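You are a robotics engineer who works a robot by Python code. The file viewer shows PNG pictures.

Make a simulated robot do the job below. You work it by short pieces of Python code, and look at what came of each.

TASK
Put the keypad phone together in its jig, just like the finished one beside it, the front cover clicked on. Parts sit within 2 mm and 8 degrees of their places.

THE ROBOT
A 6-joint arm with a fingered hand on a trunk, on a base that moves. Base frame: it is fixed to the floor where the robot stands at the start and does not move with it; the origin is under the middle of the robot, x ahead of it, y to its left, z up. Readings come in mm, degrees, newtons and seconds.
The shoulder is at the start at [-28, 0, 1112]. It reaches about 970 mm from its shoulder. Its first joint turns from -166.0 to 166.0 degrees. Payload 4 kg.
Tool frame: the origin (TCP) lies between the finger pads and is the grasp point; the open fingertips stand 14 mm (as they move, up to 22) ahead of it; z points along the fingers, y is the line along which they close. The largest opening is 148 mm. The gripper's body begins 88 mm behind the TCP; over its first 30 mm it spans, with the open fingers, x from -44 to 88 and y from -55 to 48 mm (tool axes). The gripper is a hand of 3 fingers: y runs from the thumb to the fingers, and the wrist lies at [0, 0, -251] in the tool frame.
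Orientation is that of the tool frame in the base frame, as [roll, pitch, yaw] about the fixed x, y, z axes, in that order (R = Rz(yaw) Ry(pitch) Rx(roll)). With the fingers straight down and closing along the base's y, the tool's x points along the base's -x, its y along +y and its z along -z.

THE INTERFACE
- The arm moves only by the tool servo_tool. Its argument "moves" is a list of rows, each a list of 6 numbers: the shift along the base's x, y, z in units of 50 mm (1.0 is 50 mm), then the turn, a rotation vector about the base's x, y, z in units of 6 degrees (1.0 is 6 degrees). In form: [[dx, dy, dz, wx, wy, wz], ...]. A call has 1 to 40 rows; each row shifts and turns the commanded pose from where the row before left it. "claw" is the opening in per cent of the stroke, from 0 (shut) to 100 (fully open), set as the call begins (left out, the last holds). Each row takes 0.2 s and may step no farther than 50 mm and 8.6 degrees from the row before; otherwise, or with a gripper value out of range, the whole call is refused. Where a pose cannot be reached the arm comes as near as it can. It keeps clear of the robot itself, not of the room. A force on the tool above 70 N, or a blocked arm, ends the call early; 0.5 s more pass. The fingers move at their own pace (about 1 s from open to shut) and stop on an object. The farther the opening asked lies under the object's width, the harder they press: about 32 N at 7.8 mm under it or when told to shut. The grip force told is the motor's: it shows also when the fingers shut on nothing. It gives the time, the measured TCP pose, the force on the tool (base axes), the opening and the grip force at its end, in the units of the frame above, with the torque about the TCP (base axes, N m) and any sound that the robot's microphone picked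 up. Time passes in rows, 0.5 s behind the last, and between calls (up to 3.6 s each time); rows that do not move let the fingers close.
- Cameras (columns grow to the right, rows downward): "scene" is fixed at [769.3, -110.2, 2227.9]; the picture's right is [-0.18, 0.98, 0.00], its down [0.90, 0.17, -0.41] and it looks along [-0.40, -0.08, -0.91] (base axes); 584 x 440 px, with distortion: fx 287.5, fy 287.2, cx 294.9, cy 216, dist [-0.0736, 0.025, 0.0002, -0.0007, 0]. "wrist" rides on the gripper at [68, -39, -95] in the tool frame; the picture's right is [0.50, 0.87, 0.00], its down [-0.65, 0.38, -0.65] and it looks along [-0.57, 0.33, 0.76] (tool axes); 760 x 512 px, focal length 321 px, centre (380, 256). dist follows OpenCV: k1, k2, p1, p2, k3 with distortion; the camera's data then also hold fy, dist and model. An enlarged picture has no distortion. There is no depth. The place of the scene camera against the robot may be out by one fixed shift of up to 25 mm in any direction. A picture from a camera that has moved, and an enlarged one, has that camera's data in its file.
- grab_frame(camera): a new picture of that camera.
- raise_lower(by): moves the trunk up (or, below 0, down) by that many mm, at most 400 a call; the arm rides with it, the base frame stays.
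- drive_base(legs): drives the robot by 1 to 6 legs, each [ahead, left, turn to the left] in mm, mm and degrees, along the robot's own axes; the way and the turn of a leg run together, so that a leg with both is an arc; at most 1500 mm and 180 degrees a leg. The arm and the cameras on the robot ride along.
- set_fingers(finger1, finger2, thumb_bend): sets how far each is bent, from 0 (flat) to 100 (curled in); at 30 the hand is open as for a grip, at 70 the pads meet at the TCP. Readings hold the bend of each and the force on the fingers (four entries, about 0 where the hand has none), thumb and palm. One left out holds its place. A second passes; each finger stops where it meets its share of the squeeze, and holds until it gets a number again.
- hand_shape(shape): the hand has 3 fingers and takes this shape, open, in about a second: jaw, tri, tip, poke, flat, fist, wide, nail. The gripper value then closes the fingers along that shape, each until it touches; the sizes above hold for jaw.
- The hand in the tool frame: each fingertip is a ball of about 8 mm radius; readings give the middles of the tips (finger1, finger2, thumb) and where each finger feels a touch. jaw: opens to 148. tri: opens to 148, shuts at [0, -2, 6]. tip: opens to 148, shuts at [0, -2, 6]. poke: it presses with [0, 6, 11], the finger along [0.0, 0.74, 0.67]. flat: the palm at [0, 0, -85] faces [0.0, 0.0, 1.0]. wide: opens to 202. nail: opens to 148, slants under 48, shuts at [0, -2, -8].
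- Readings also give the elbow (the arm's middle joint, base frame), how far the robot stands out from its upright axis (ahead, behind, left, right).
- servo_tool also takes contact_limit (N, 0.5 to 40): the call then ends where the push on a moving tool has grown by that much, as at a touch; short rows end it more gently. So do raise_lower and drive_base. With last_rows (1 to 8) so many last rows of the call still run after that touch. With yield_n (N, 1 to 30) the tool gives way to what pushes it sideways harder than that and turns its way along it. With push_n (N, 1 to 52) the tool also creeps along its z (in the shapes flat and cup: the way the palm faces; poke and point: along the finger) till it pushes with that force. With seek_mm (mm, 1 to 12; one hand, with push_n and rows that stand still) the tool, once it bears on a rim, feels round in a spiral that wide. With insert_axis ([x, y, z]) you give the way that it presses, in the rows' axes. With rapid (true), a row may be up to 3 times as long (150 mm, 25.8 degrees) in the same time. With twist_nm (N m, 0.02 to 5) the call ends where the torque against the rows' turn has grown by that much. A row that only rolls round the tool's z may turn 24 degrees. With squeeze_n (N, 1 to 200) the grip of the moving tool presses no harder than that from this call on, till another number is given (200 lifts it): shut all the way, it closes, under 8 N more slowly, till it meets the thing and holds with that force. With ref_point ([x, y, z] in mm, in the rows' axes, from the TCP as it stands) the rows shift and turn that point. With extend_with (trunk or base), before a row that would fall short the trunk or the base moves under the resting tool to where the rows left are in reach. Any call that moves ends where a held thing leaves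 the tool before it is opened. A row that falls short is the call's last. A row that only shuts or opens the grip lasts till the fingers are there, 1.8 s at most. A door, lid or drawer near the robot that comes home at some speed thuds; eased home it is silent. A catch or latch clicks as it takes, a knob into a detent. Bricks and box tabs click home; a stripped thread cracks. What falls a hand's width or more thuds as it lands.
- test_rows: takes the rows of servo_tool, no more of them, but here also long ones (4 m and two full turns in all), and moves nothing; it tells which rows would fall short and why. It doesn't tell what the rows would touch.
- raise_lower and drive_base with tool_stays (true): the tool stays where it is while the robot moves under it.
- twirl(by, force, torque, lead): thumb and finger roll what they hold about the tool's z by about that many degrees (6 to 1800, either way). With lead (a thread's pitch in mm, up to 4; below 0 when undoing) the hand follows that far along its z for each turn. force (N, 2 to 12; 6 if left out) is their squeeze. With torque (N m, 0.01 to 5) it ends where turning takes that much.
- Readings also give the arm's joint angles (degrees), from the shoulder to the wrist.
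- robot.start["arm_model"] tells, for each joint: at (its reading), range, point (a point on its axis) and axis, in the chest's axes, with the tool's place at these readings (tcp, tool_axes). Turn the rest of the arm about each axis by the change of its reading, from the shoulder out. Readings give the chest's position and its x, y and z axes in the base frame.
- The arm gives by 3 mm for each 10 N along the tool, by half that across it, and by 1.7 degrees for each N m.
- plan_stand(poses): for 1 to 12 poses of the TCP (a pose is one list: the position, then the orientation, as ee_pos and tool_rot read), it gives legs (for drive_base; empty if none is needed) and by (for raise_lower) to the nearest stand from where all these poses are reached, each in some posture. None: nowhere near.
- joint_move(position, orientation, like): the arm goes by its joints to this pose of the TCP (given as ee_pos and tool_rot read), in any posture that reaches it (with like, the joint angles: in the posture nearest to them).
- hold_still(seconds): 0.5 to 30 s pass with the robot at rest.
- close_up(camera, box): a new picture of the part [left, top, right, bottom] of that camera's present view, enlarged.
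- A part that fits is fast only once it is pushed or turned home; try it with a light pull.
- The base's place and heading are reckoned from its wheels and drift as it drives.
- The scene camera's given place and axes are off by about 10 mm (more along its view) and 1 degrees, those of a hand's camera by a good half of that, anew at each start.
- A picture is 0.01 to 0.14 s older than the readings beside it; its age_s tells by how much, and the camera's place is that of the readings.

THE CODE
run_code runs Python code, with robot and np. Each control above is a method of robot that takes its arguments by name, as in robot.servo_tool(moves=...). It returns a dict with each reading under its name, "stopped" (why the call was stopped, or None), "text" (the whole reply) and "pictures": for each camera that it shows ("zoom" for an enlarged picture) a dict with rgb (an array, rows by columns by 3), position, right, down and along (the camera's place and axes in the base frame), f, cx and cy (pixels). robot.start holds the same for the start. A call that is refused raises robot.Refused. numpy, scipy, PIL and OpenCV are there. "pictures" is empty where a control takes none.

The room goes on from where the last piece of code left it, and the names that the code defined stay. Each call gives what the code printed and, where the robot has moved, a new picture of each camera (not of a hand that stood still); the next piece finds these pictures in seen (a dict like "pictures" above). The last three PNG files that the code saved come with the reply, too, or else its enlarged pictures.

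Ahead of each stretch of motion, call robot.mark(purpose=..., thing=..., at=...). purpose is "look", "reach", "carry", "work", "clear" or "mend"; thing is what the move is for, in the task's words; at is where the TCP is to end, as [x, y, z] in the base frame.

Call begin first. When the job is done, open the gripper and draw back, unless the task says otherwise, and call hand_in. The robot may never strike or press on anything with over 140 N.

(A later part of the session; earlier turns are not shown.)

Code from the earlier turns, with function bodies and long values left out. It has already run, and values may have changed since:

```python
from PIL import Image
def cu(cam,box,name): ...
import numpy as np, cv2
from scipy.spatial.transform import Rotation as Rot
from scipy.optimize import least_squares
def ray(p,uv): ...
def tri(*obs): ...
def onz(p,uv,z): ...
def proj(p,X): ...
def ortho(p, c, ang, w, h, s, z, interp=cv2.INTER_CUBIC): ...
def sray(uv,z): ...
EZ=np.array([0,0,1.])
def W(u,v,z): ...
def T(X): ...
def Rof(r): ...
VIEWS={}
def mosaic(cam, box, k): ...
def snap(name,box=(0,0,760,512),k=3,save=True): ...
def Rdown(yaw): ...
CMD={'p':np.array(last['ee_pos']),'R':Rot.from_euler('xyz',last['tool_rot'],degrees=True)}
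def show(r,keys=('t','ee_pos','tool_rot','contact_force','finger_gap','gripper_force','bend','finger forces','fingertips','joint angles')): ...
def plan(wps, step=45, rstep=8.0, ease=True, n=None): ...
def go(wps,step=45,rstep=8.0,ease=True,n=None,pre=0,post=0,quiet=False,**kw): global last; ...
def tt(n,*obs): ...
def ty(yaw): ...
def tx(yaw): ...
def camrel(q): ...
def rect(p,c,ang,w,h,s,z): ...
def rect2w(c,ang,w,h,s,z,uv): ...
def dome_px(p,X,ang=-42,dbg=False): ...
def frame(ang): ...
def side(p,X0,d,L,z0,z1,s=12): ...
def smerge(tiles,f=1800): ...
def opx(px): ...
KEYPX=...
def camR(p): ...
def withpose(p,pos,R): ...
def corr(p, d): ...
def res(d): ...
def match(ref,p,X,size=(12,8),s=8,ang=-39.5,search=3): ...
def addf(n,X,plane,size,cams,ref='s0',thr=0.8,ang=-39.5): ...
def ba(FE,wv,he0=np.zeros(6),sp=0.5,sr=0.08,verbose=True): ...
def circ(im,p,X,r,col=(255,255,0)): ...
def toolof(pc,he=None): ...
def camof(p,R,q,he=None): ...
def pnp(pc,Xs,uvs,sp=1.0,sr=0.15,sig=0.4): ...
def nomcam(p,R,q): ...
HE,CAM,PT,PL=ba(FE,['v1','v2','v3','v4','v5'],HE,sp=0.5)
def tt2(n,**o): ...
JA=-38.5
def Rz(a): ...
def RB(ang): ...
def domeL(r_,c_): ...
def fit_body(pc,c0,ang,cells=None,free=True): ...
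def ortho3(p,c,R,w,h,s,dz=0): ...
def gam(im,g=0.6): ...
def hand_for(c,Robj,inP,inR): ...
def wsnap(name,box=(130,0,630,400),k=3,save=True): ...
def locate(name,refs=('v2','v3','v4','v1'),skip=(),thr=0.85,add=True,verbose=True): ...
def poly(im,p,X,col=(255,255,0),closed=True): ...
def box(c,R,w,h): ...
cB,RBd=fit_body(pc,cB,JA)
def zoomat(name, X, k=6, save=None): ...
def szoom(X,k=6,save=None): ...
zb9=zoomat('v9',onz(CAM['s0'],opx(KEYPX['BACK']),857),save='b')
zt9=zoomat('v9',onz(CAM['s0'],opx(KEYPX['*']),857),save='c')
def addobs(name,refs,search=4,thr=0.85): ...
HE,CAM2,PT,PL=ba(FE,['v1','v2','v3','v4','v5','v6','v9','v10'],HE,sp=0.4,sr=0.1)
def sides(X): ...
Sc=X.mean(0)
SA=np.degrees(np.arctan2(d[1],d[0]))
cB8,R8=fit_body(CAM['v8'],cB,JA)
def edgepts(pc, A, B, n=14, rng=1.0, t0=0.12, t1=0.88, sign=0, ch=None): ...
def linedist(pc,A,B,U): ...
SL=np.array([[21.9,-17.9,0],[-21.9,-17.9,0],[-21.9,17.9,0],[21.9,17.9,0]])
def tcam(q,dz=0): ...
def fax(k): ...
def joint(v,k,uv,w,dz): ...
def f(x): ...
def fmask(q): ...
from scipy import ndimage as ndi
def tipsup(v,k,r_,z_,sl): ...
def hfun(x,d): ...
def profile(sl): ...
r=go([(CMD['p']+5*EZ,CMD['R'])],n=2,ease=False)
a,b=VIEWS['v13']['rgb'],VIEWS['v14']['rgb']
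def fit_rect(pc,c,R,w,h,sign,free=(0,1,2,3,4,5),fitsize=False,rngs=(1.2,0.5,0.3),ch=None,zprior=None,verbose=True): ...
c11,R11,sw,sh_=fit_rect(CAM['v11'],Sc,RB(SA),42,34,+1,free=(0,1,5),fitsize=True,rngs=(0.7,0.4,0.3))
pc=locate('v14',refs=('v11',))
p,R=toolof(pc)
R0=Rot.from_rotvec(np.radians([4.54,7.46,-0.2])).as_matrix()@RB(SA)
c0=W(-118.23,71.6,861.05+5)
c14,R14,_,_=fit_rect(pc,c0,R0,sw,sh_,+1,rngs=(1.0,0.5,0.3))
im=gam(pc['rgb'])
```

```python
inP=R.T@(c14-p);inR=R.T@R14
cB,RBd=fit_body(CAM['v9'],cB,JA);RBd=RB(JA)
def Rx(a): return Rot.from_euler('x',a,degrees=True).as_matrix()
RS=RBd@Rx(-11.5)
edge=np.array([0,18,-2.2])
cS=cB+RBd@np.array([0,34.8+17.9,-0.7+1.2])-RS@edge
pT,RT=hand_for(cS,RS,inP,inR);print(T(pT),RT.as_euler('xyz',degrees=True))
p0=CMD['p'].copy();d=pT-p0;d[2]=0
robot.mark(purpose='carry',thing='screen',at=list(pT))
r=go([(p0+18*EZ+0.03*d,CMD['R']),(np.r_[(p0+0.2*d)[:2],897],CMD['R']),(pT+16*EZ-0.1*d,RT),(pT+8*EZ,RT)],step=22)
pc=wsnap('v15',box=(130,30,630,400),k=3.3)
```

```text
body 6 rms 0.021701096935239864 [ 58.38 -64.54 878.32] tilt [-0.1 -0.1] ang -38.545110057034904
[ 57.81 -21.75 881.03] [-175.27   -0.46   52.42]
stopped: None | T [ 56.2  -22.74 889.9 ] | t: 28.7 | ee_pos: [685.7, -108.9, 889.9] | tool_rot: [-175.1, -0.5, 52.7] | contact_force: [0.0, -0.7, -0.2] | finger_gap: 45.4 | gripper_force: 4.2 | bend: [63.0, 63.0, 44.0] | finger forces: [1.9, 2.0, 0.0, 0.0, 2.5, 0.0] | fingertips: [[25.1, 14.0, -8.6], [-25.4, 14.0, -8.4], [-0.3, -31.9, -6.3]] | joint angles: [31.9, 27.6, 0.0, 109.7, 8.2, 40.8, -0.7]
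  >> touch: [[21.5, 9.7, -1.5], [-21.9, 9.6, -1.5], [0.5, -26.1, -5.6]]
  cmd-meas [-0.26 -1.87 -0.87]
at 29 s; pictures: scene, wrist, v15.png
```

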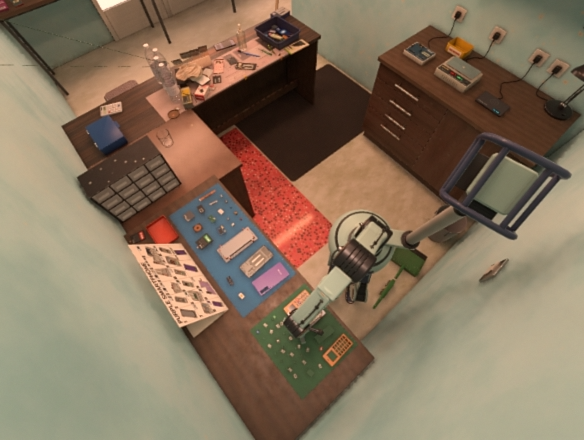

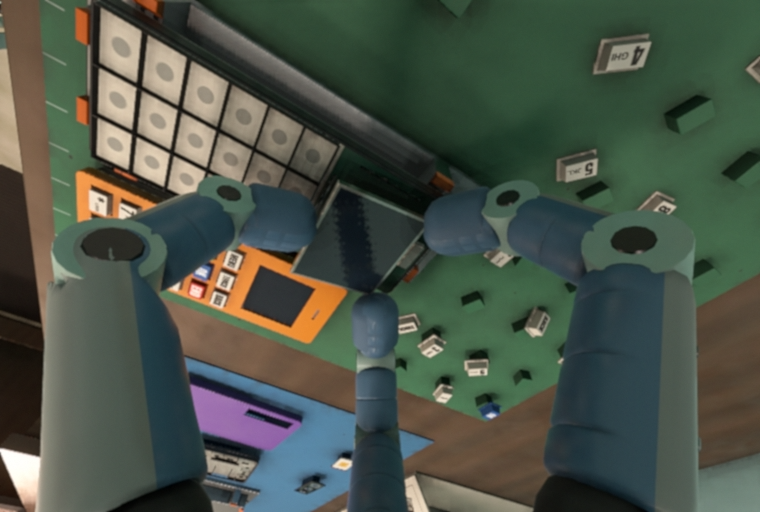

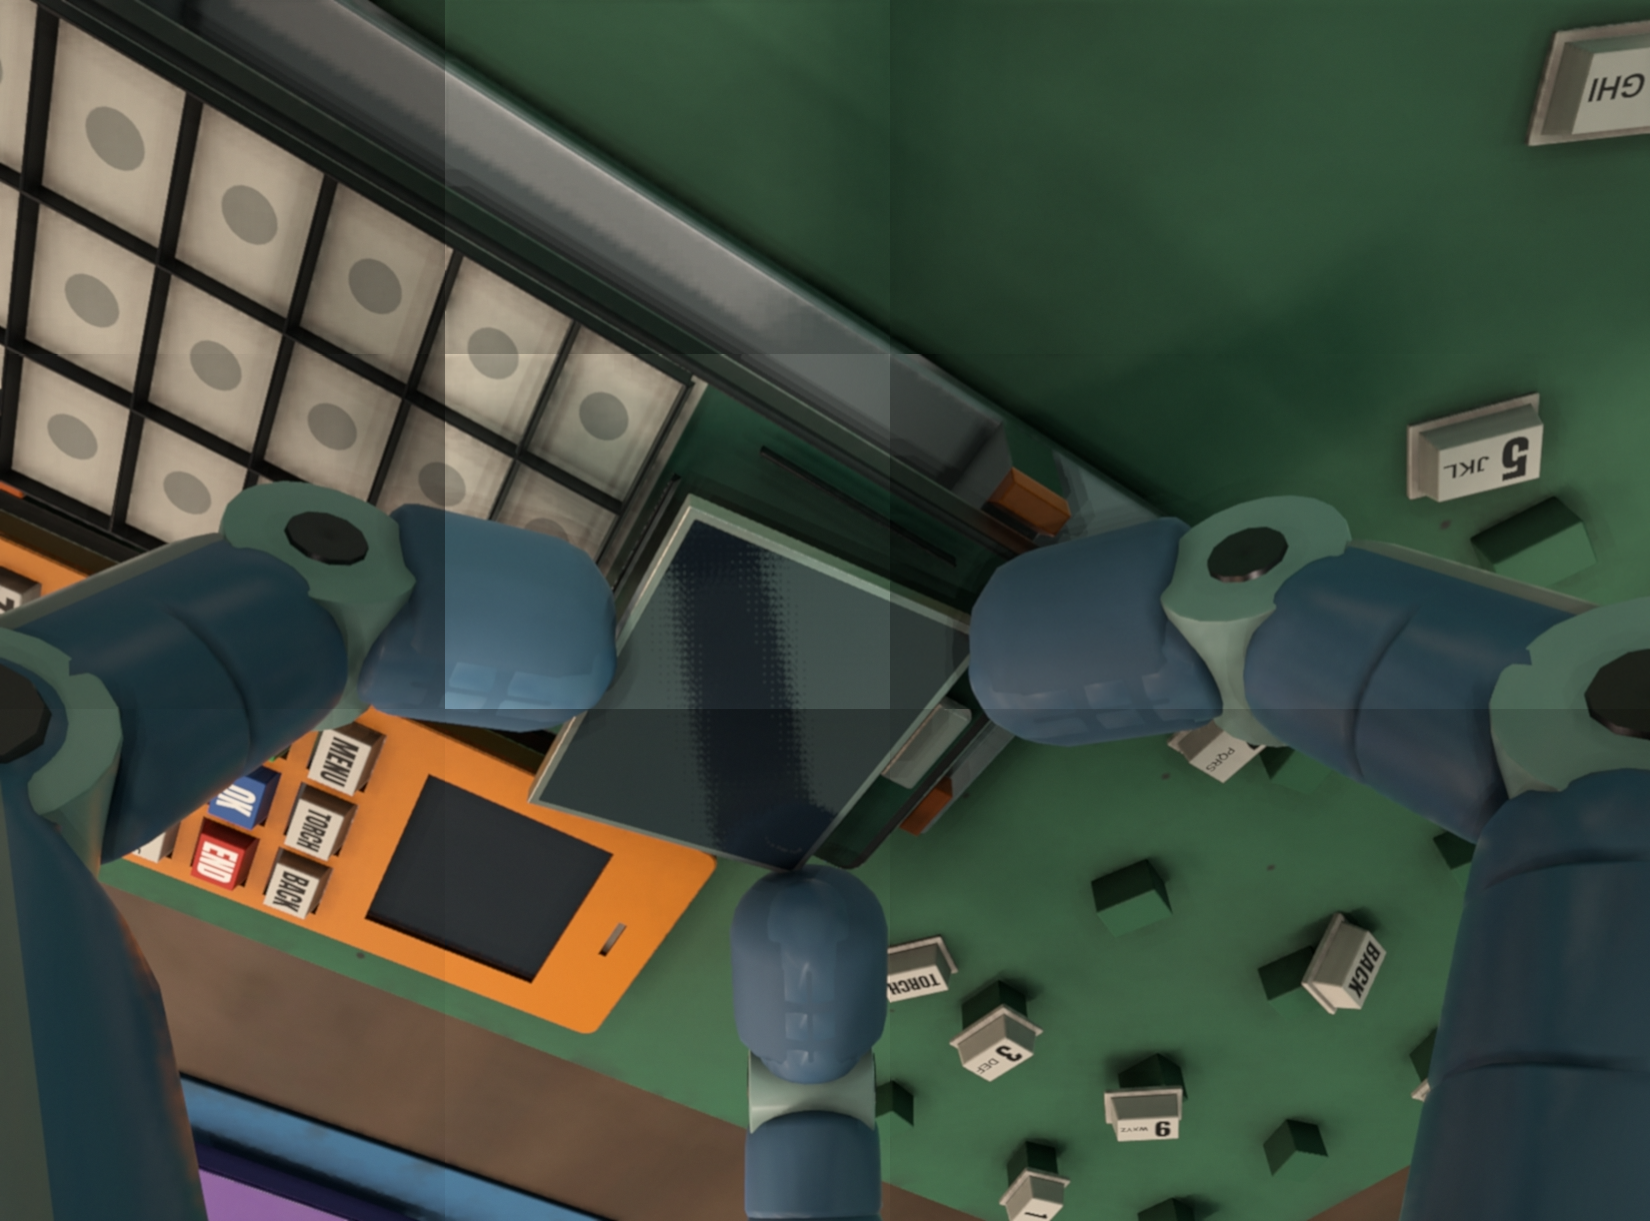

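```python
def mosaic(cam,box,k):
    Wd,Ht=(760,512);l,t,rr,b=box;tw,th=Wd/k,Ht/k
    nx=max(1,int(np.ceil((rr-l-4)/(tw-4)-1e-6)));ny=max(1,int(np.ceil((b-t-4)/(th-4)-1e-6)))
    out=np.zeros((int((b-t)*k),int((rr-l)*k),3),np.uint8);f=321.0*k;cx=(380-l)*k;cy=(256-t)*k
    base=robot.grab_frame(camera=cam)['pictures'][cam]['rgb']
    for j in range(ny):
        for i in range(nx):
            x0=l+(i*(rr-l-tw)/(nx-1) if nx>1 else (rr-l-tw)/2);y0=t+(j*(b-t-th)/(ny-1) if ny>1 else (b-t-th)/2)
            x0=min(max(x0,0),Wd-tw);y0=min(max(y0,0),Ht-th)
            p=robot.close_up(camera=cam,box=[x0,y0,x0+tw,y0+th])['pictures']['zoom']
            g=base[int(y0):int(y0+th),int(x0):int(x0+tw)].reshape(-1,3).mean(0)/p['rgb'].reshape(-1,3).mean(0)
            src=(p['rgb']*g).clip(0,255).astype(np.uint8)
            s=f/p['f'];M=np.array([[s,0,cx-s*p['cx']],[0,s,cy-s*p['cy']]])
            im=cv2.warpAffine(src,M,out.shape[1::-1],flags=cv2.INTER_LINEAR,borderMode=cv2.BORDER_REPLICATE)
            m=cv2.warpAffine(np.full(src.shape[:2],255,np.uint8),M,out.shape[1::-1],flags=cv2.INTER_NEAREST)>0
            out[m]=im[m]
    q={a:b for a,b in p.items() if a!='rgb'};q.update(rgb=out,f=f,cx=cx,cy=cy)
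    return q
pc=wsnap('v15',box=(80,0,660,420),k=3.5,save=False)
pc=locate('v15',refs=('v10','v9','v6','v2'))
cB15,RB15=fit_body(pc,cB,JA)
p,R=toolof(pc)
c15,R15,_,_=fit_rect(pc,p+R@inP,R@inR,sw,sh_,+1,rngs=(0.8,0.5,0.3))
print('in hand',R.T@(c15-p),inP)
print('screen bottom corners in body frame',[RB15.T@(c15+R15@np.array([a*22,b*18,-2.2])-cB15) for a,b in((-1,-1),(1,-1),(1,1),(-1,1))])
cB9,RB9=fit_body(CAM['v9'],cB,JA)
ims=[gam(ortho3(q,c_+R_@np.array([0,36,0]),R_,58,60,9,dz),0.45) for q,c_,R_ in((CAM['v8'],cB8,R8),(CAM['v9'],cB9,RB9),(pc,cB15,RB15)) for dz in (-0.7,)]
Image.fromarray(np.hstack(ims)).save('o.png')
for q,c_,R_ in((CAM['v8'],cB8,R8),(CAM['v9'],cB9,RB9),(pc,cB15,RB15)): print(R_.T@(q['position']-c_))
```

```text
v15 8 ['k5', 'k4', 'f00', 'f01', 'f02', 'f11', 'f12', 's5'] d [-0.19  0.24 -0.46  0.08 -0.02 -0.28] rms 0.61 tool-cmd [-0.09 -0.3   0.42]
body 13 rms 0.06313545480361686 [ 58.51 -64.5  878.41] tilt [-0.09  0.06] ang -38.537790004628896
rect [19, 24, 23, 24] mad 0.06 [ 57.75 -29.33 892.92] size 41.9 33.91 rot [-11.79  -0.02 -38.08]
in hand [ 0.26 -7.54 -2.83] [ 0.32 -7.55 -2.92]
screen bottom corners in body frame [array([-21.99,  16.94,  16.07]), array([22.  , 17.29, 16.  ]), array([21.71, 52.53,  8.64]), array([-22.29,  52.18,   8.71])]
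body 6 rms 0.021850887180727453 [ 58.38 -64.54 878.32] tilt [-0.11 -0.1 ] ang -38.54523787263929
[ 30.64 -71.37  95.7 ]
[-10.97 -29.74 151.37]
[-68.21  10.95 109.13]
at 29 s; pictures: o.png
```

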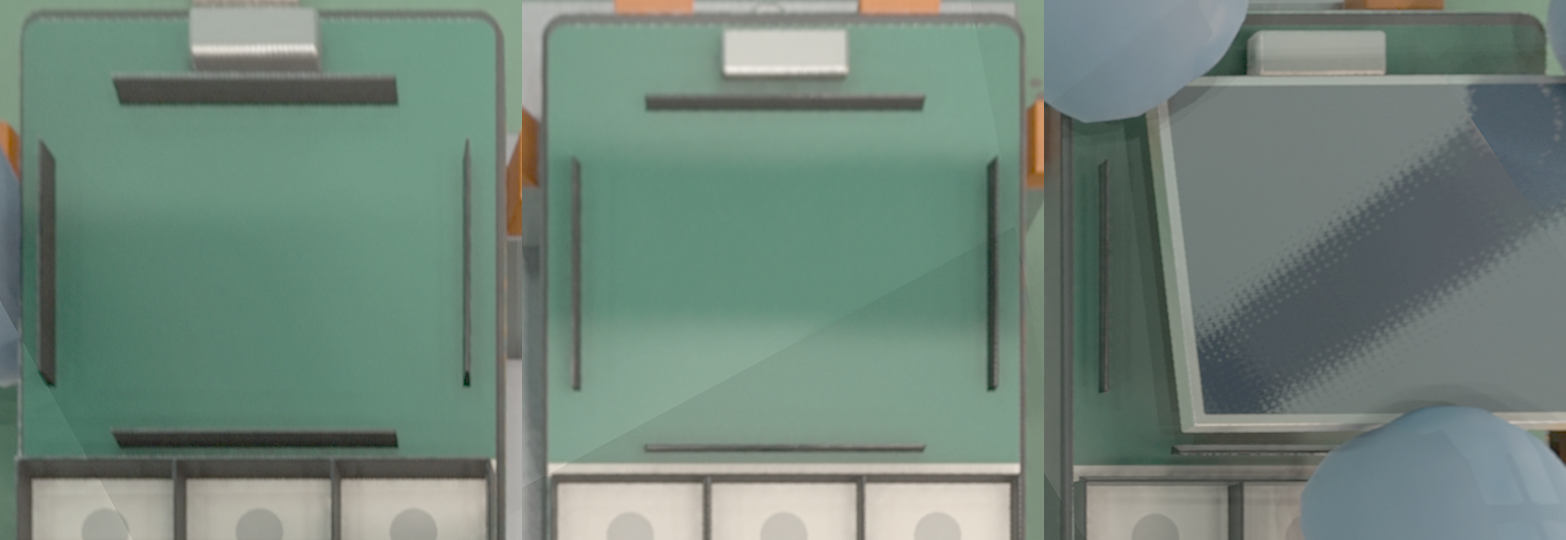

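```python
for nm,t_ in (('thumb',[0,-33,5.3]),('f1',[26,14.6,3.4]),('f2',[-26,14.6,3.4])): print(nm,RB15.T@(p+R@np.array(t_)-cB15))
sh=RBd@np.array([0.29,0.5,0]);dR=Rot.from_euler('z',-0.46,degrees=True)
piv=c15+R15@edge;sh=sh+ (piv+dR.apply(p-piv)-p)
p0=CMD['p'].copy();R1=dR*CMD['R']
tg=p0+sh-7.6*EZ
r=go([(p0+sh-3*EZ,R1),(tg,R1)],step=2.5,contact_limit=2)
if r['stopped']: CMD['p']=np.r_[tg[:2],r['ee_pos'][2]];CMD['R']=R1
pc=wsnap('v16',box=(80,0,660,420),k=3.5,save=False)
pc=locate('v16',refs=('v15',))
cB16,RB16=fit_body(pc,cB,JA)
p,R=toolof(pc)
c16,R16,_,_=fit_rect(pc,p+R@inP,R@inR,sw,sh_,+1,rngs=(0.8,0.5,0.3))
print('screen bottom corners in body frame',[RB16.T@(c16+R16@np.array([a*22,b*18,-2.2])-cB16) for a,b in((-1,-1),(1,-1),(1,1),(-1,1))])
Image.fromarray(gam(pc['rgb'][400:1100,600:1400])).save('o.png')
```

```text
thumb [0.59 9.12 8.6 ]
f1 [-26.38  56.17   6.64]
f2 [25.6  57.22  6.14]
stopped: None | T [ 58.16 -22.29 881.8 ] | t: 29.9 | ee_pos: [684.8, -110.7, 881.8] | tool_rot: [-175.0, -0.4, 52.2] | contact_force: [-0.6, -0.2, -0.4] | finger_gap: 45.4 | gripper_force: 3.8 | bend: [63.0, 63.0, 44.0] | finger forces: [2.1, 2.3, 0.0, 0.1, 3.2, 0.1] | fingertips: [[25.1, 14.0, -8.6], [-25.4, 14.0, -8.4], [-0.3, -31.9, -6.3]] | joint angles: [31.9, 28.6, 0.0, 109.6, 8.3, 40.0, -0.3]
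  >> touch: [[21.6, 9.4, -0.7], [-21.2, 11.1, -0.9], [-1.2, -25.7, -3.8]]
  cmd-meas [ 0.9  -0.54 -0.37]
v16 6 ['k5', 'f00', 'f01', 'f02', 'f12', 's5'] d [-0.27 -0.01  0.28  0.03 -0.09 -0.29] rms 0.09 tool-cmd [ 0.36 -0.35 -0.23]
body 11 rms 0.08435257419717612 [ 58.55 -64.56 878.39] tilt [-0.13  0.02] ang -38.497598931573556
rect [19, 23, 22, 24] mad 0.06 [ 58.36 -28.79 884.68] size 41.9 33.91 rot [-11.89  -0.08 -38.24]
screen bottom corners in body frame [array([-21.47,  17.6 ,   7.84]), array([22.53, 17.8 ,  7.81]), array([22.36, 53.02,  0.36]), array([-21.64,  52.82,   0.38])]
at 30 s; pictures: scene, wrist, o.png
```

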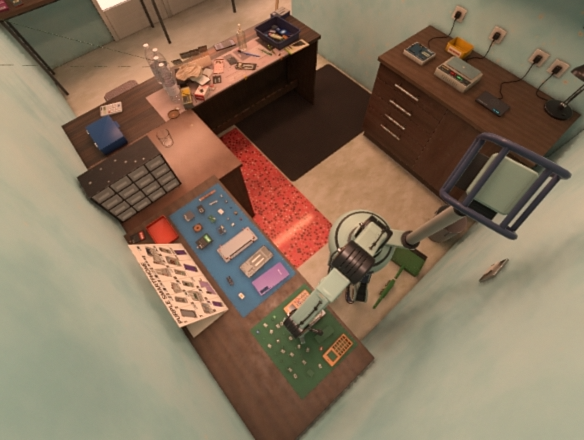

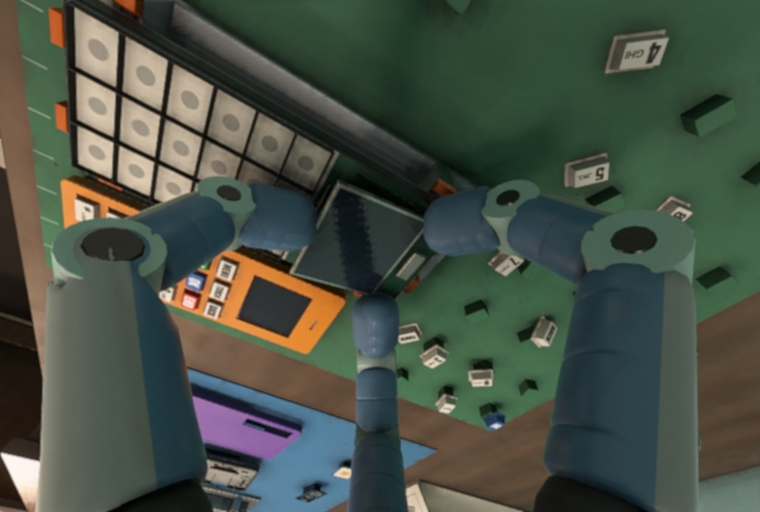

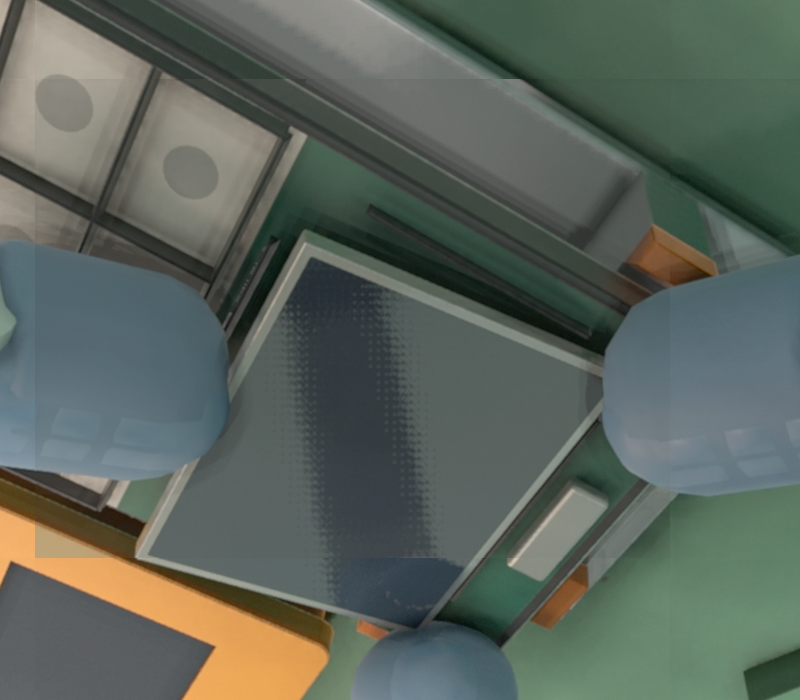

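```python
robot.mark(purpose='clear',thing='screen',at=list(CMD['p']+18*EZ))
def rows_z(ds): return [[0,0,d/50,0,0,0] for d in ds]
ds=[0.4,1.6,3,6,7]
r=robot.servo_tool(moves=rows_z(ds),claw=34.5);last=r;show(r);CMD['p']=CMD['p']+sum(ds)*EZ
pc=wsnap('v17',box=(80,0,660,420),k=3.5,save=False)
pc=locate('v17',refs=('v15',))
cB17,RB17=fit_body(pc,cB,JA)
c17,R17,_,_=fit_rect(pc,cB17+RB17@np.array([0,35,2.2]),RB17,sw,sh_,+1,rngs=(0.8,0.5,0.3))
print('screen bottom corners in body frame',[RB17.T@(c17+R17@np.array([a*22,b*18,-2.2])-cB17) for a,b in((-1,-1),(1,-1),(1,1),(-1,1))])
Image.fromarray(gam(pc['rgb'][300:1100,500:1500])).save('o.png')
```

```text
stopped: None | T [ 57.45 -20.17 899.8 ] | t: 32.0 | ee_pos: [686.9, -111.5, 899.8] | tool_rot: [-175.0, -0.4, 52.2] | contact_force: [0.1, 0.0, -0.5] | finger_gap: 50.6 | gripper_force: 0.0 | bend: [59.0, 60.0, 49.0] | finger forces: [0.0, 0.0, 0.0, 0.0, 0.0, 0.0] | fingertips: [[29.2, 17.1, -6.1], [-28.0, 16.4, -7.4], [0.5, -33.5, -6.0]] | joint angles: [32.1, 26.5, 0.0, 109.4, 8.0, 42.2, 0.0]
v17 6 ['k5', 'k4', 'f01', 'f02', 'f12', 's5'] d [-0.26 -0.    0.13  0.02 -0.06 -0.25] rms 0.09 tool-cmd [ 0.26 -0.33 -0.1 ]
body 15 rms 0.1208585723198232 [ 58.52 -65.44 878.39] tilt [-0.11  0.01] ang -38.54704153861628
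rect [17, 22, 24, 24] mad 0.07 [ 58.26 -30.63 880.71] size 41.9 33.91 rot [  0.09  -0.06 -38.62]
screen bottom corners in body frame [array([-21.71,  16.84,   0.08]), array([22.29, 16.78,  0.06]), array([22.34, 52.78,  0.08]), array([-21.66,  52.84,   0.1 ])]
at 32 s; pictures: scene, wrist, o.png
```

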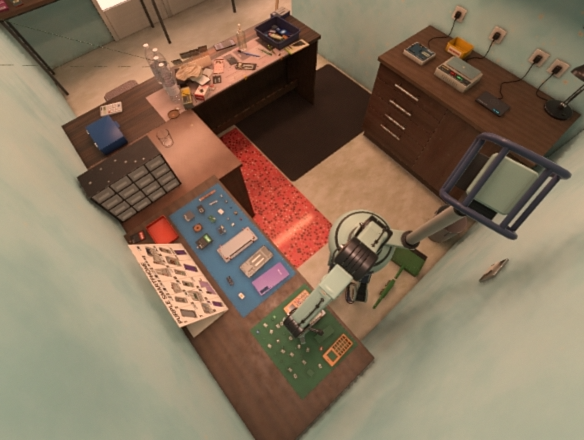

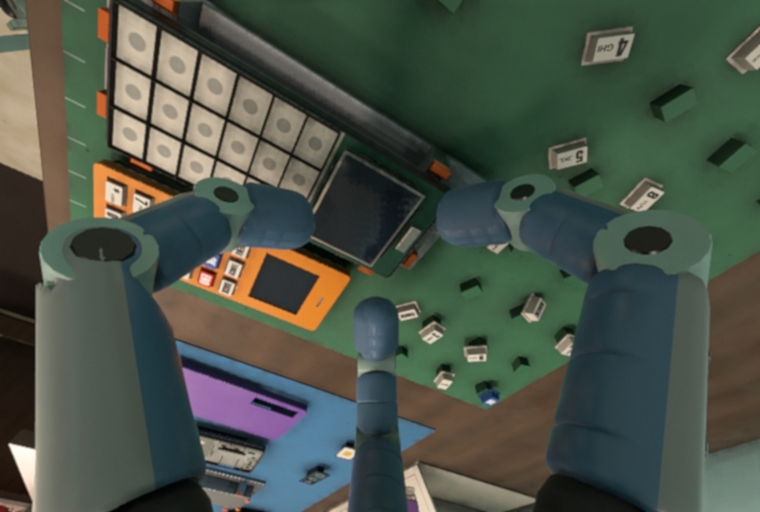

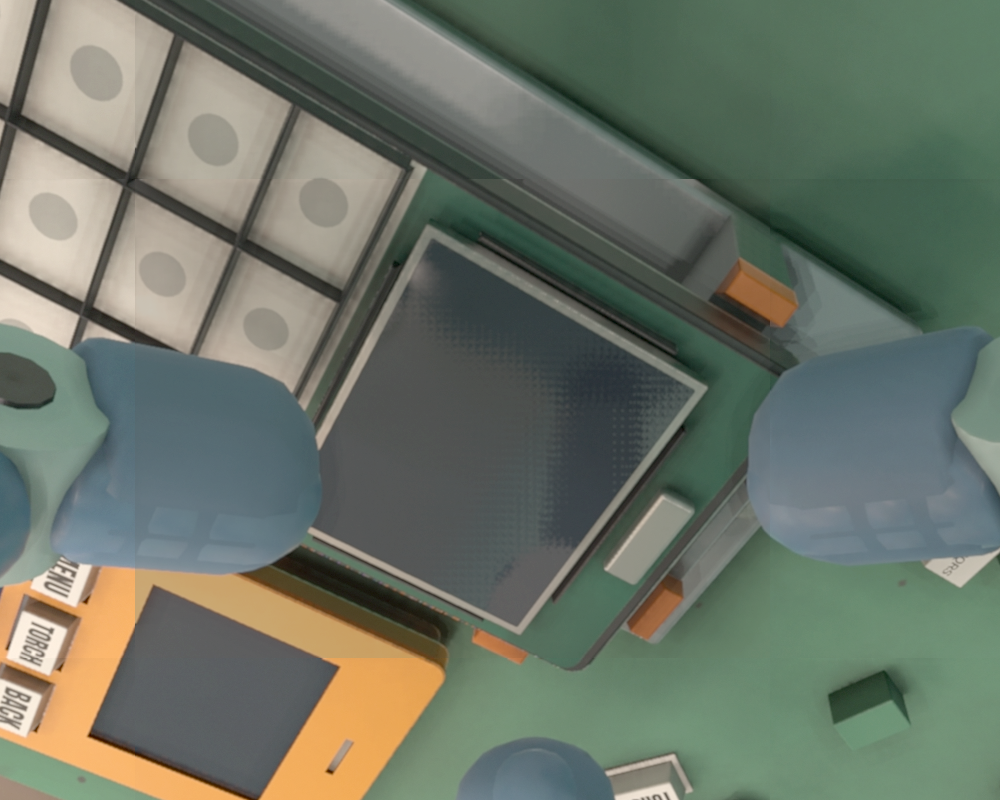

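```python
KD=np.array([11.6,7.2,13.0,8.6,15.0,10.4,0.8,6.2])
SG=[(-1,-1),(1,-1),(1,1),(-1,1)]
def ring(w,h,z): return np.array([[a*w/2,b*h/2,z] for a,b in SG])
def ksolids(D): return [(ring(D[2],D[3],D[6]),ring(D[0],D[1],D[7])),(ring(D[4],D[5],0),ring(D[4],D[5],D[6]))]
def planes(lo,hi):
    N=[[0,0,-1.],[0,0,1.]];d=[-lo[0,2],hi[0,2]]
    for i in range(4):
        n=np.cross(lo[(i+1)%4]-lo[i],hi[i]-lo[i]);n/=np.linalg.norm(n);N.append(n);d.append(n@lo[i])
    return np.array(N),np.array(d)
def hidden(P,o,sol,eps=0.03):
    hid=np.zeros(len(P),bool)
    for lo,hi in sol:
        N,d=planes(lo,hi);v=o-P;den=v@N.T;num=(d-eps)-P@N.T
        t=num/np.where(np.abs(den)<1e-9,1e-9,den)
        t0=np.where(den<0,t,-np.inf).max(1);t1=np.where(den>0,t,np.inf).min(1)
        hid|=(np.maximum(t0,0)<np.minimum(t1,1))
    return hid
def kedges(D):
    (cb,ct),(fb,ft)=ksolids(D);E=[]
    for i in range(4):
        j=(i+1)%4
        E+=[(ct[i],ct[j],'top'),(ft[i],ft[j],'ft'),(fb[i],fb[j],'fb'),(cb[i],ct[i],'sl'),(cb[i],cb[j],'cb')]
    return E
def smooth(pc):
    if pc.get('_g') is None: pc['_g']=cv2.GaussianBlur(np.sqrt(pc['rgb'].astype(np.float32)*255),(0,0),0.9)
    return pc['_g']
def ksamples(pc,c,R,D,rng,edges,sol,occ=None,kinds=None,ds=0.5):
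    o=R.T@(pc['position']-c);g=smooth(pc);sc=pc['f']/np.linalg.norm(o);L=max(1.6,rng*sc);s=np.arange(-np.ceil(L*2)/2-0.5,np.ceil(L*2)/2+0.6,0.5);out=[]
    for ei,(A,B,kind) in enumerate(edges(D)):
        if kinds and kind not in kinds: continue
        ln=np.linalg.norm(B-A);t=np.linspace(0.45/ln,1-0.45/ln,max(3,int(ln/ds)));P=A+t[:,None]*(B-A)
        vis=~hidden(P,o,sol(D))
        if not vis.any(): continue
        P=P[vis];X=c+P@R.T;u=proj(pc,X);a,b=proj(pc,c+R@A),proj(pc,c+R@B)
        if np.linalg.norm(b-a)<4: continue
        d=(b-a)/np.linalg.norm(b-a);nn=np.array([-d[1],d[0]])
        ok=(u[:,0]>L+4)&(u[:,1]>L+4)&(u[:,0]<g.shape[1]-L-4)&(u[:,1]<g.shape[0]-L-4)
        u=u[ok];X=X[ok]
        if occ is not None and len(u): k_=~occ[u[:,1].astype(int),u[:,0].astype(int)];u=u[k_]
        if not len(u): continue
        pts=u[:,None,:]+s[None,:,None]*nn
        v=np.mean([cv2.remap(g,(pts[...,0]+o_*d[0]).astype(np.float32),(pts[...,1]+o_*d[1]).astype(np.float32),cv2.INTER_LINEAR) for o_ in(-1.5,0,1.5)],0)
        m=np.linalg.norm(np.gradient(v,axis=1),axis=2)
        pk=(m[:,1:-1]>=m[:,:-2])&(m[:,1:-1]>m[:,2:])
        sc_=np.where(pk,m[:,1:-1]*np.exp(-0.5*(s[1:-1]/(0.7*L))**2),0);i=sc_.argmax(1)+1;r_=np.arange(len(u));good=(sc_.max(1)>1.3)
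        off=0.5*(m[r_,i-1]-m[r_,i+1])/np.minimum(m[r_,i-1]-2*m[r_,i]+m[r_,i+1],-1e-6)
        U=u+(s[i]+0.5*off)[:,None]*nn
        if good.any(): out.append((ei,U[good],np.minimum(1,m[r_,i][good]/4),sc))
    return out
def fit_key(pcs,c,R,D=None,free=(0,1,5),fitD=(),rngs=(0.8,0.5,0.3,0.22),occs=None,prior=None,edges=kedges,sol=ksolids,kinds=None,verbose=False):
    D=(KD if D is None else D).copy();c=np.array(c,float);R=R.copy();c00,R00=c.copy(),R.copy()
    for rng in rngs:
        S_=[ksamples(pc,c,R,D,rng,edges,sol,occs[i] if occs else None,kinds) for i,pc in enumerate(pcs)]
        def un(x):
            d=np.zeros(6);d[list(free)]=x[:len(free)];D_=D.copy();D_[list(fitD)]+=x[len(free):]
            return c+d[:3],Rot.from_rotvec(np.radians(d[3:])).as_matrix()@R,D_
        def f(x):
            c_,R_,D_=un(x);E=edges(D_);r=[]
            for pc,ss in zip(pcs,S_):
                for ei,U,w,sc in ss: r.append(w*linedist(pc,c_+R_@E[ei][0],c_+R_@E[ei][1],U)/max(0.35,0.05*sc))
            if prior is not None: r.append(np.r_[c_-c00,np.degrees(Rot.from_matrix(R_@R00.T).as_rotvec())]/np.array(prior))
            r.append(x*1e-3)
            return np.concatenate(r)
        s=least_squares(f,np.zeros(len(free)+len(fitD)),loss='cauchy',f_scale=1.0,max_nfev=30);c,R,D=un(s.x)
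    info=dict(n=len(s.fun),mad=float(np.median(np.abs(s.fun))),inl=float(np.mean(np.abs(s.fun)<1.5)),sd=np.sqrt(np.diag(np.linalg.inv(s.jac.T@s.jac+1e-6*np.eye(len(s.x))))))
    return c,R,D,info
def draw_key(im,pc,c,R,D=None,col=(255,255,0),edges=kedges,sol=ksolids):
    D=KD if D is None else D;o=R.T@(pc['position']-c)
    for A,B,k in edges(D):
        P=A+np.linspace(0,1,13)[:,None]*(B-A);v=~hidden(P,o,sol(D));u=np.round(proj(pc,c+P@R.T)*16).astype(int)
        for i in range(12):
            if v[i] and v[i+1]: cv2.line(im,tuple(map(int,u[i])),tuple(map(int,u[i+1])),col,1,cv2.LINE_AA,4)
def crop(pc,X,half=14,out=260):
    u=proj(pc,X);sc=pc['f']/np.linalg.norm(X-pc['position']);k=out/(2*half*sc)
    M=np.array([[k,0,out/2-k*u[0]],[0,k,out/2-k*u[1]]])
    q={a:b for a,b in pc.items() if a!='_g'};q.update(rgb=cv2.warpAffine(pc['rgb'],M,(out,out),flags=cv2.INTER_CUBIC),f=pc['f']*k,cx=out/2+k*(pc['cx']-u[0]),cy=out/2+k*(pc['cy']-u[1]));return q
def kang(R): return float(np.degrees(np.arctan2(R[1,1],R[0,1])))
zm=PL['mat']
for k in CAM: CAM[k].pop('_g',None)
c=np.r_[PT['k6'][:2],zm]
c,R,D,info=fit_key([CAM['v10'],CAM['v11'],CAM['v14']],c,RB(-39.5-11),free=(0,1,5),rngs=(1,0.6,0.4));print(T(c),kang(R),info)
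c,R,D,info=fit_key([CAM['v10'],CAM['v11'],CAM['v14'],CAM['v9'],CAM['v6']],c,R,free=(0,1,2,5),fitD=range(8),rngs=(0.4,0.3,0.2));print(T(c),kang(R),D,info)
ims=[]
for v in ('v10','v11','v14','v9','v6'):
    q=crop(CAM[v],c+3*EZ,12,330);im=gam(q['rgb'],0.8);draw_key(im,q,c,R,D);ims.append(im)
Image.fromarray(np.hstack(ims)).save('o.png')
```

```text
[-120.62   18.68  850.65] -53.542811021337705 {'n': 869, 'mad': 1.3149376081959951, 'inl': 0.57307249712313, 'sd': array([0.01, 0.  , 0.05])}
[-120.71   18.72  851.52] -53.643261102426834 [11.62  7.12 12.92  8.51 15.16 10.53  0.21  5.42] {'n': 1390, 'mad': 0.6701772172148819, 'inl': 0.7733812949640287, 'sd': array([0.01, 0.01, 0.02, 0.03, 0.02, 0.01, 0.03, 0.01, 0.02, 0.01, 0.03, 0.03])}
at 32 s; pictures: o.png
```

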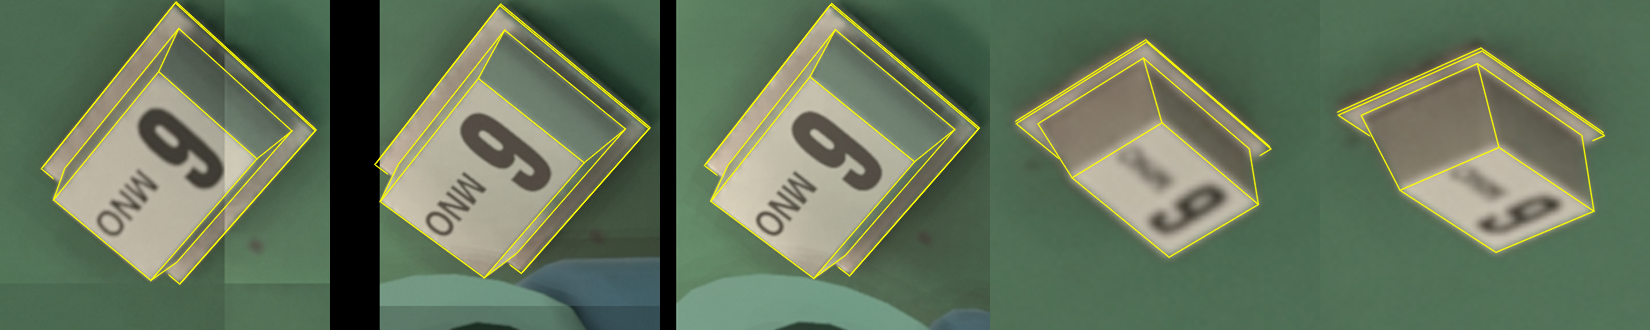

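```python
KD=np.array([11.6,7.15,12.95,8.5,15.1,10.5,1.05,6.28]);KINDS=('top','ft','sl','cb')
A0={'MENU':-11,'#':12,'2':14,'OK':0,'9':-47,'1':9,'8':6,'0':1,'5':-41,'7':0,'3':-4,'TORCH':-39,'CALL':-9,'6':-12,'END':-50,'4':-49}
UP=('1','2','3','9','OK')
OCC={}
def occ(v):
    if v not in OCC:
        q=CAM[v];im=cv2.GaussianBlur(q['rgb'],(0,0),1.5).astype(int);m=(im[...,2]>im[...,1]+2)&(im[...,2]>im[...,0]+12)&(im[...,2]<im[...,1]*1.45)
        m=ndi.binary_opening(m,iterations=8);OCC[v]=ndi.binary_dilation(m,iterations=14)
    return OCC[v]
def inview(v,X,m=20):
    u=proj(CAM[v],X);H_,W_=CAM[v]['rgb'].shape[:2]
    return m<u[0]<W_-m and m<u[1]<H_-m and (v in('s0',) or not occ(v)[int(u[1]),int(u[0])])
KEY={};tiles_=[];tiles2=[]
for k,a in A0.items():
    z=zm+(8 if k in UP else 0);c=onz(CAM['s0'],opx(KEYPX[k]),z+5);c[2]=z
    vs=[v for v in('v1','v2','v3','v6','v9','v10','v15','v17') if inview(v,c+6*EZ)]
    c,R,_,info=fit_key([CAM[v] for v in vs],c,RB(-39.5+a-1),kinds=KINDS,rngs=(1.0,0.7,0.4,0.3))
    KEY[k]=(c,R);print(k,T(c),round(kang(R)+39.5,1),vs,info['n'],round(info['inl'],2))
    t=cv2.resize(gam(ortho3(CAM['v1'],c+KD[7]*EZ,R,20,14,9),0.8),(270,189));t2=ortho3(CAM['s0'],c+KD[7]*EZ,R,20,14,13.5)
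    for im in (t,t2): cv2.rectangle(im,(135-78,94-48),(135+78,94+48),(255,255,0),1)
    tiles_.append(np.vstack([t,t2]))
Image.fromarray(np.vstack([np.hstack((tiles_+[tiles_[0]*0]*2)[i:i+6]) for i in (0,6,12)])).save('o.png')
```

```text
MENU [-83.37 124.24 850.65] -12.5 ['v1', 'v2', 'v3', 'v10'] 838 0.48
# [ 26.57 103.79 850.65] 17.4 ['v1', 'v2', 'v3', 'v6', 'v9', 'v10'] 1330 0.56
2 [ 79.66 135.06 858.65] 16.8 ['v1', 'v2', 'v6', 'v9', 'v17'] 916 0.54
OK [158.44 140.05 858.65] 0.2 ['v1', 'v9', 'v17'] 422 0.48
9 [121.3   93.15 858.65] -48.0 ['v1', 'v9', 'v15', 'v17'] 720 0.61
1 [160.26  96.36 858.65] 13.5 ['v1', 'v15', 'v17'] 606 0.43
8 [ -8.62  82.28 850.65] 10.4 ['v1', 'v2', 'v3', 'v6', 'v9', 'v10', 'v17'] 1457 0.58
0 [-65.76  61.11 850.65] 3.4 ['v1', 'v2', 'v3', 'v6', 'v9', 'v10'] 1265 0.6
5 [ -3.86  37.47 850.65] -40.0 ['v1', 'v2', 'v3', 'v9', 'v10', 'v15', 'v17'] 1470 0.62
7 [ 46.16  44.03 850.65] 0.1 ['v1', 'v2', 'v6', 'v9', 'v10', 'v15'] 1189 0.57
3 [121.03  55.74 858.65] -6.9 ['v1', 'v2', 'v15', 'v17'] 693 0.48
TORCH [120.22  35.76 850.65] -35.5 ['v1', 'v9', 'v15', 'v17'] 638 0.61
CALL [163.35  43.23 850.65] -13.2 ['v1'] 207 0.65
6 [-120.69   18.72  850.65] -14.2 ['v1', 'v2', 'v3', 'v6', 'v9', 'v10'] 1350 0.64
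END [-63.47  18.7  850.65] -53.5 ['v1', 'v2', 'v3', 'v6', 'v9'] 1020 0.56
4 [-38.16  16.62 850.65] -51.9 ['v1', 'v2', 'v3', 'v6', 'v9', 'v15', 'v17'] 1597 0.67
at 32 s; pictures: o.png
```

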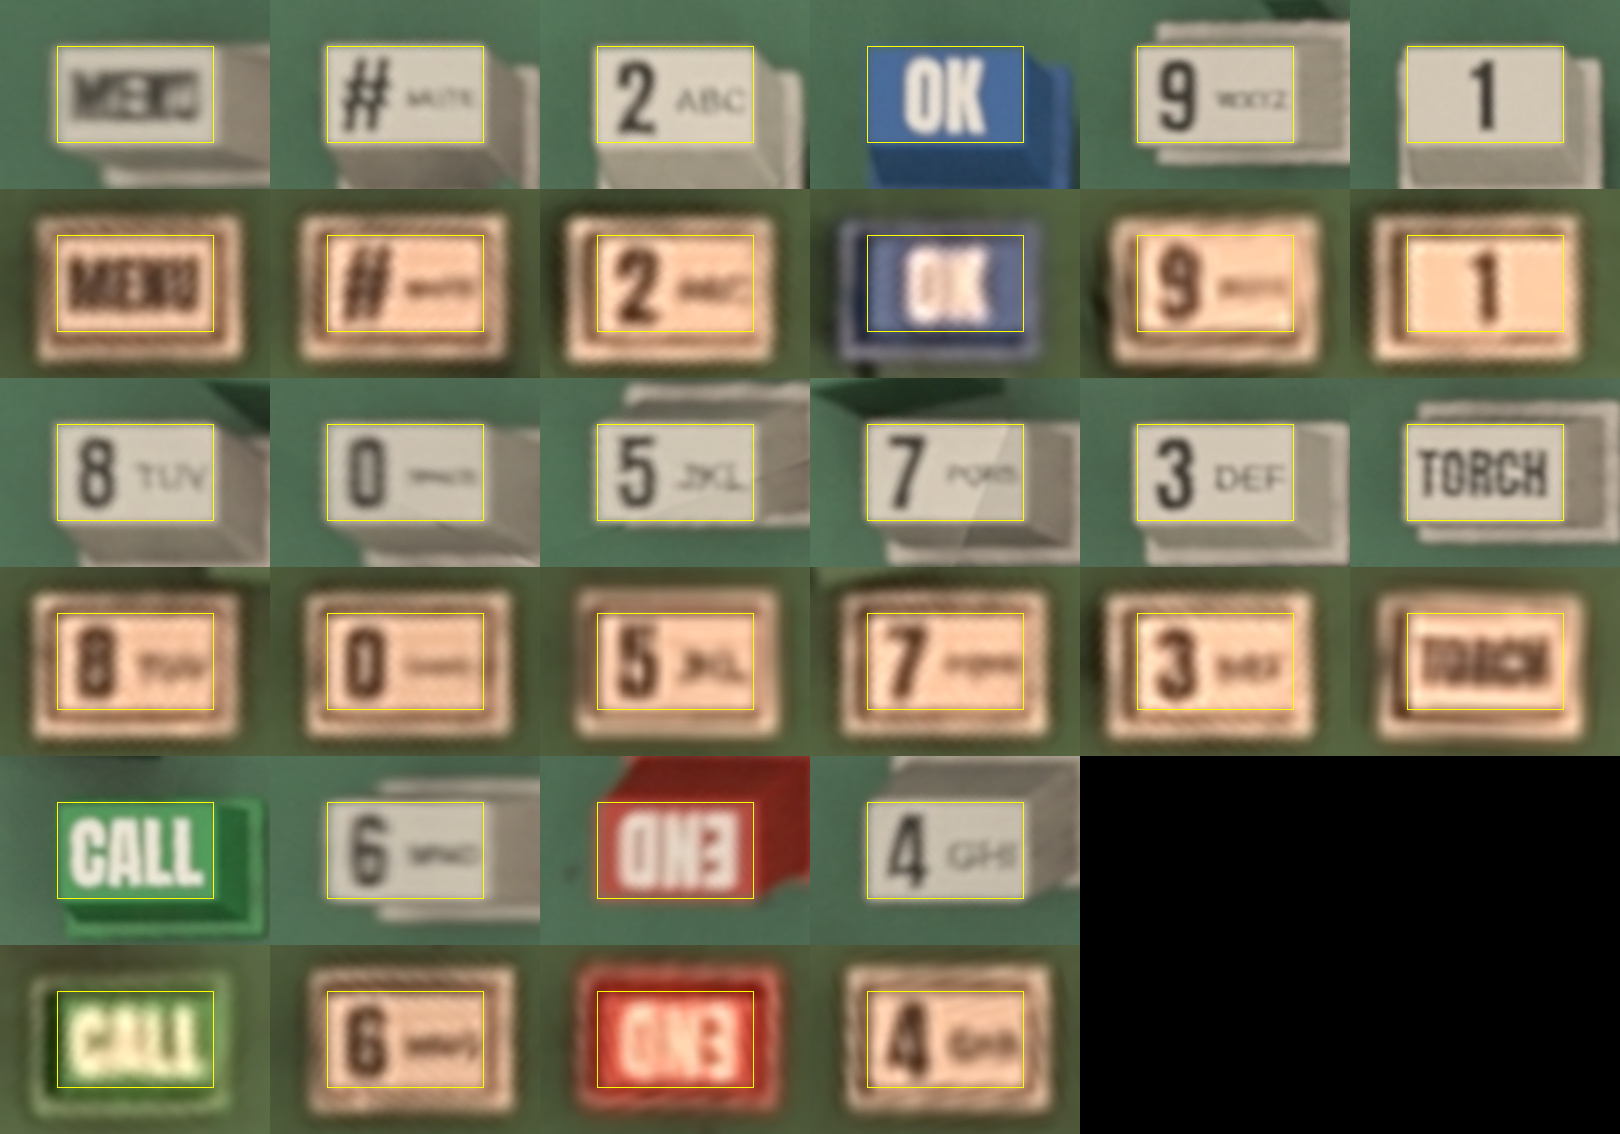

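```python
KEY['END']=(KEY['END'][0],Rz(180)@KEY['END'][1])
def bsol(D): return [(ring(D[0],D[1],0),ring(D[0],D[1],D[2]))]
def bedges(D):
    (b,t),=bsol(D);E=[]
    for i in range(4): E+=[(t[i],t[(i+1)%4],'top'),(b[i],t[i],'sl'),(b[i],b[(i+1)%4],'b')]
    return E
BP=[(474,172,0),(595,171,-3),(716,170,-12),(958,168,15),(475,294,5),(596,293,3),(717,291,-18),(838,291,-14),(476,415,-15),(597,414,-18),(719,412,8),(840,411,-18),(1083,409,-15)]
BD=np.array([10.3,7.2,8.0]);BLK=[]
for x,y,a in BP:
    c=onz(CAM['s0'],opx((x,y)),zm+8);c[2]=zm
    vs=[v for v in('v1','v2','v3','v6','v9','v10','v15','v17') if inview(v,c+6*EZ)]
    c,R,D,info=fit_key([CAM[v] for v in vs],c,RB(-39.5+a),D=BD,edges=bedges,sol=bsol,rngs=(1.0,0.7,0.4),fitD=(0,1) if x==595 else ())
    BLK.append((c,R));print(T(c),round(kang(R)+39.5,1),D,len(vs),round(info['inl'],2))
# leaning keys: start from the corners of their tops
zb=withpose(zb9,CAM['v9']['position'],camR(CAM['v9']));zt=withpose(zt9,CAM['v9']['position'],camR(CAM['v9']))
ims=[]
for k in ('BACK','*'):
    c=onz(CAM['s0'],opx(KEYPX[k]),zm+6)
    ims.append(np.hstack([gam(crop(CAM[v],c,16,330)['rgb'],0.8) for v in (('s0','v1','v9','v15','v10') if k=='BACK' else ('s0','v1','v9','v3','v2'))]))
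Image.fromarray(np.vstack(ims)).save('o.png')
```

```text
[-40.14 133.02 850.65] -1.5 [10.3  7.2  8. ] 4 0.52
[ -0.31 133.65 850.65] -4.6 [10.63  7.15  8.  ] 5 0.57
[ 39.69 134.25 850.65] -16.8 [10.3  7.2  8. ] 6 0.48
[119.6  135.64 850.65] 17.2 [10.3  7.2  8. ] 4 0.5
[-39.51  93.01 850.65] 7.1 [10.3  7.2  8. ] 5 0.5
[  0.5   93.65 850.65] 5.1 [10.3  7.2  8. ] 8 0.5
[ 40.37  94.27 850.65] -20.7 [10.3  7.2  8. ] 6 0.51
[ 80.44  94.92 850.65] -17.4 [10.3  7.2  8. ] 7 0.47
[-38.85  53.06 850.65] -19.3 [10.3  7.2  8. ] 5 0.55
[  1.11  53.53 850.65] -20.3 [10.3  7.2  8. ] 8 0.45
[ 41.04  54.26 850.65] 10.5 [10.3  7.2  8. ] 7 0.51
[ 81.04  54.95 850.65] -24.1 [10.3  7.2  8. ] 7 0.49
[160.66  56.32 850.65] -17.7 [10.3  7.2  8. ] 4 0.54
at 32 s; pictures: o.png
```

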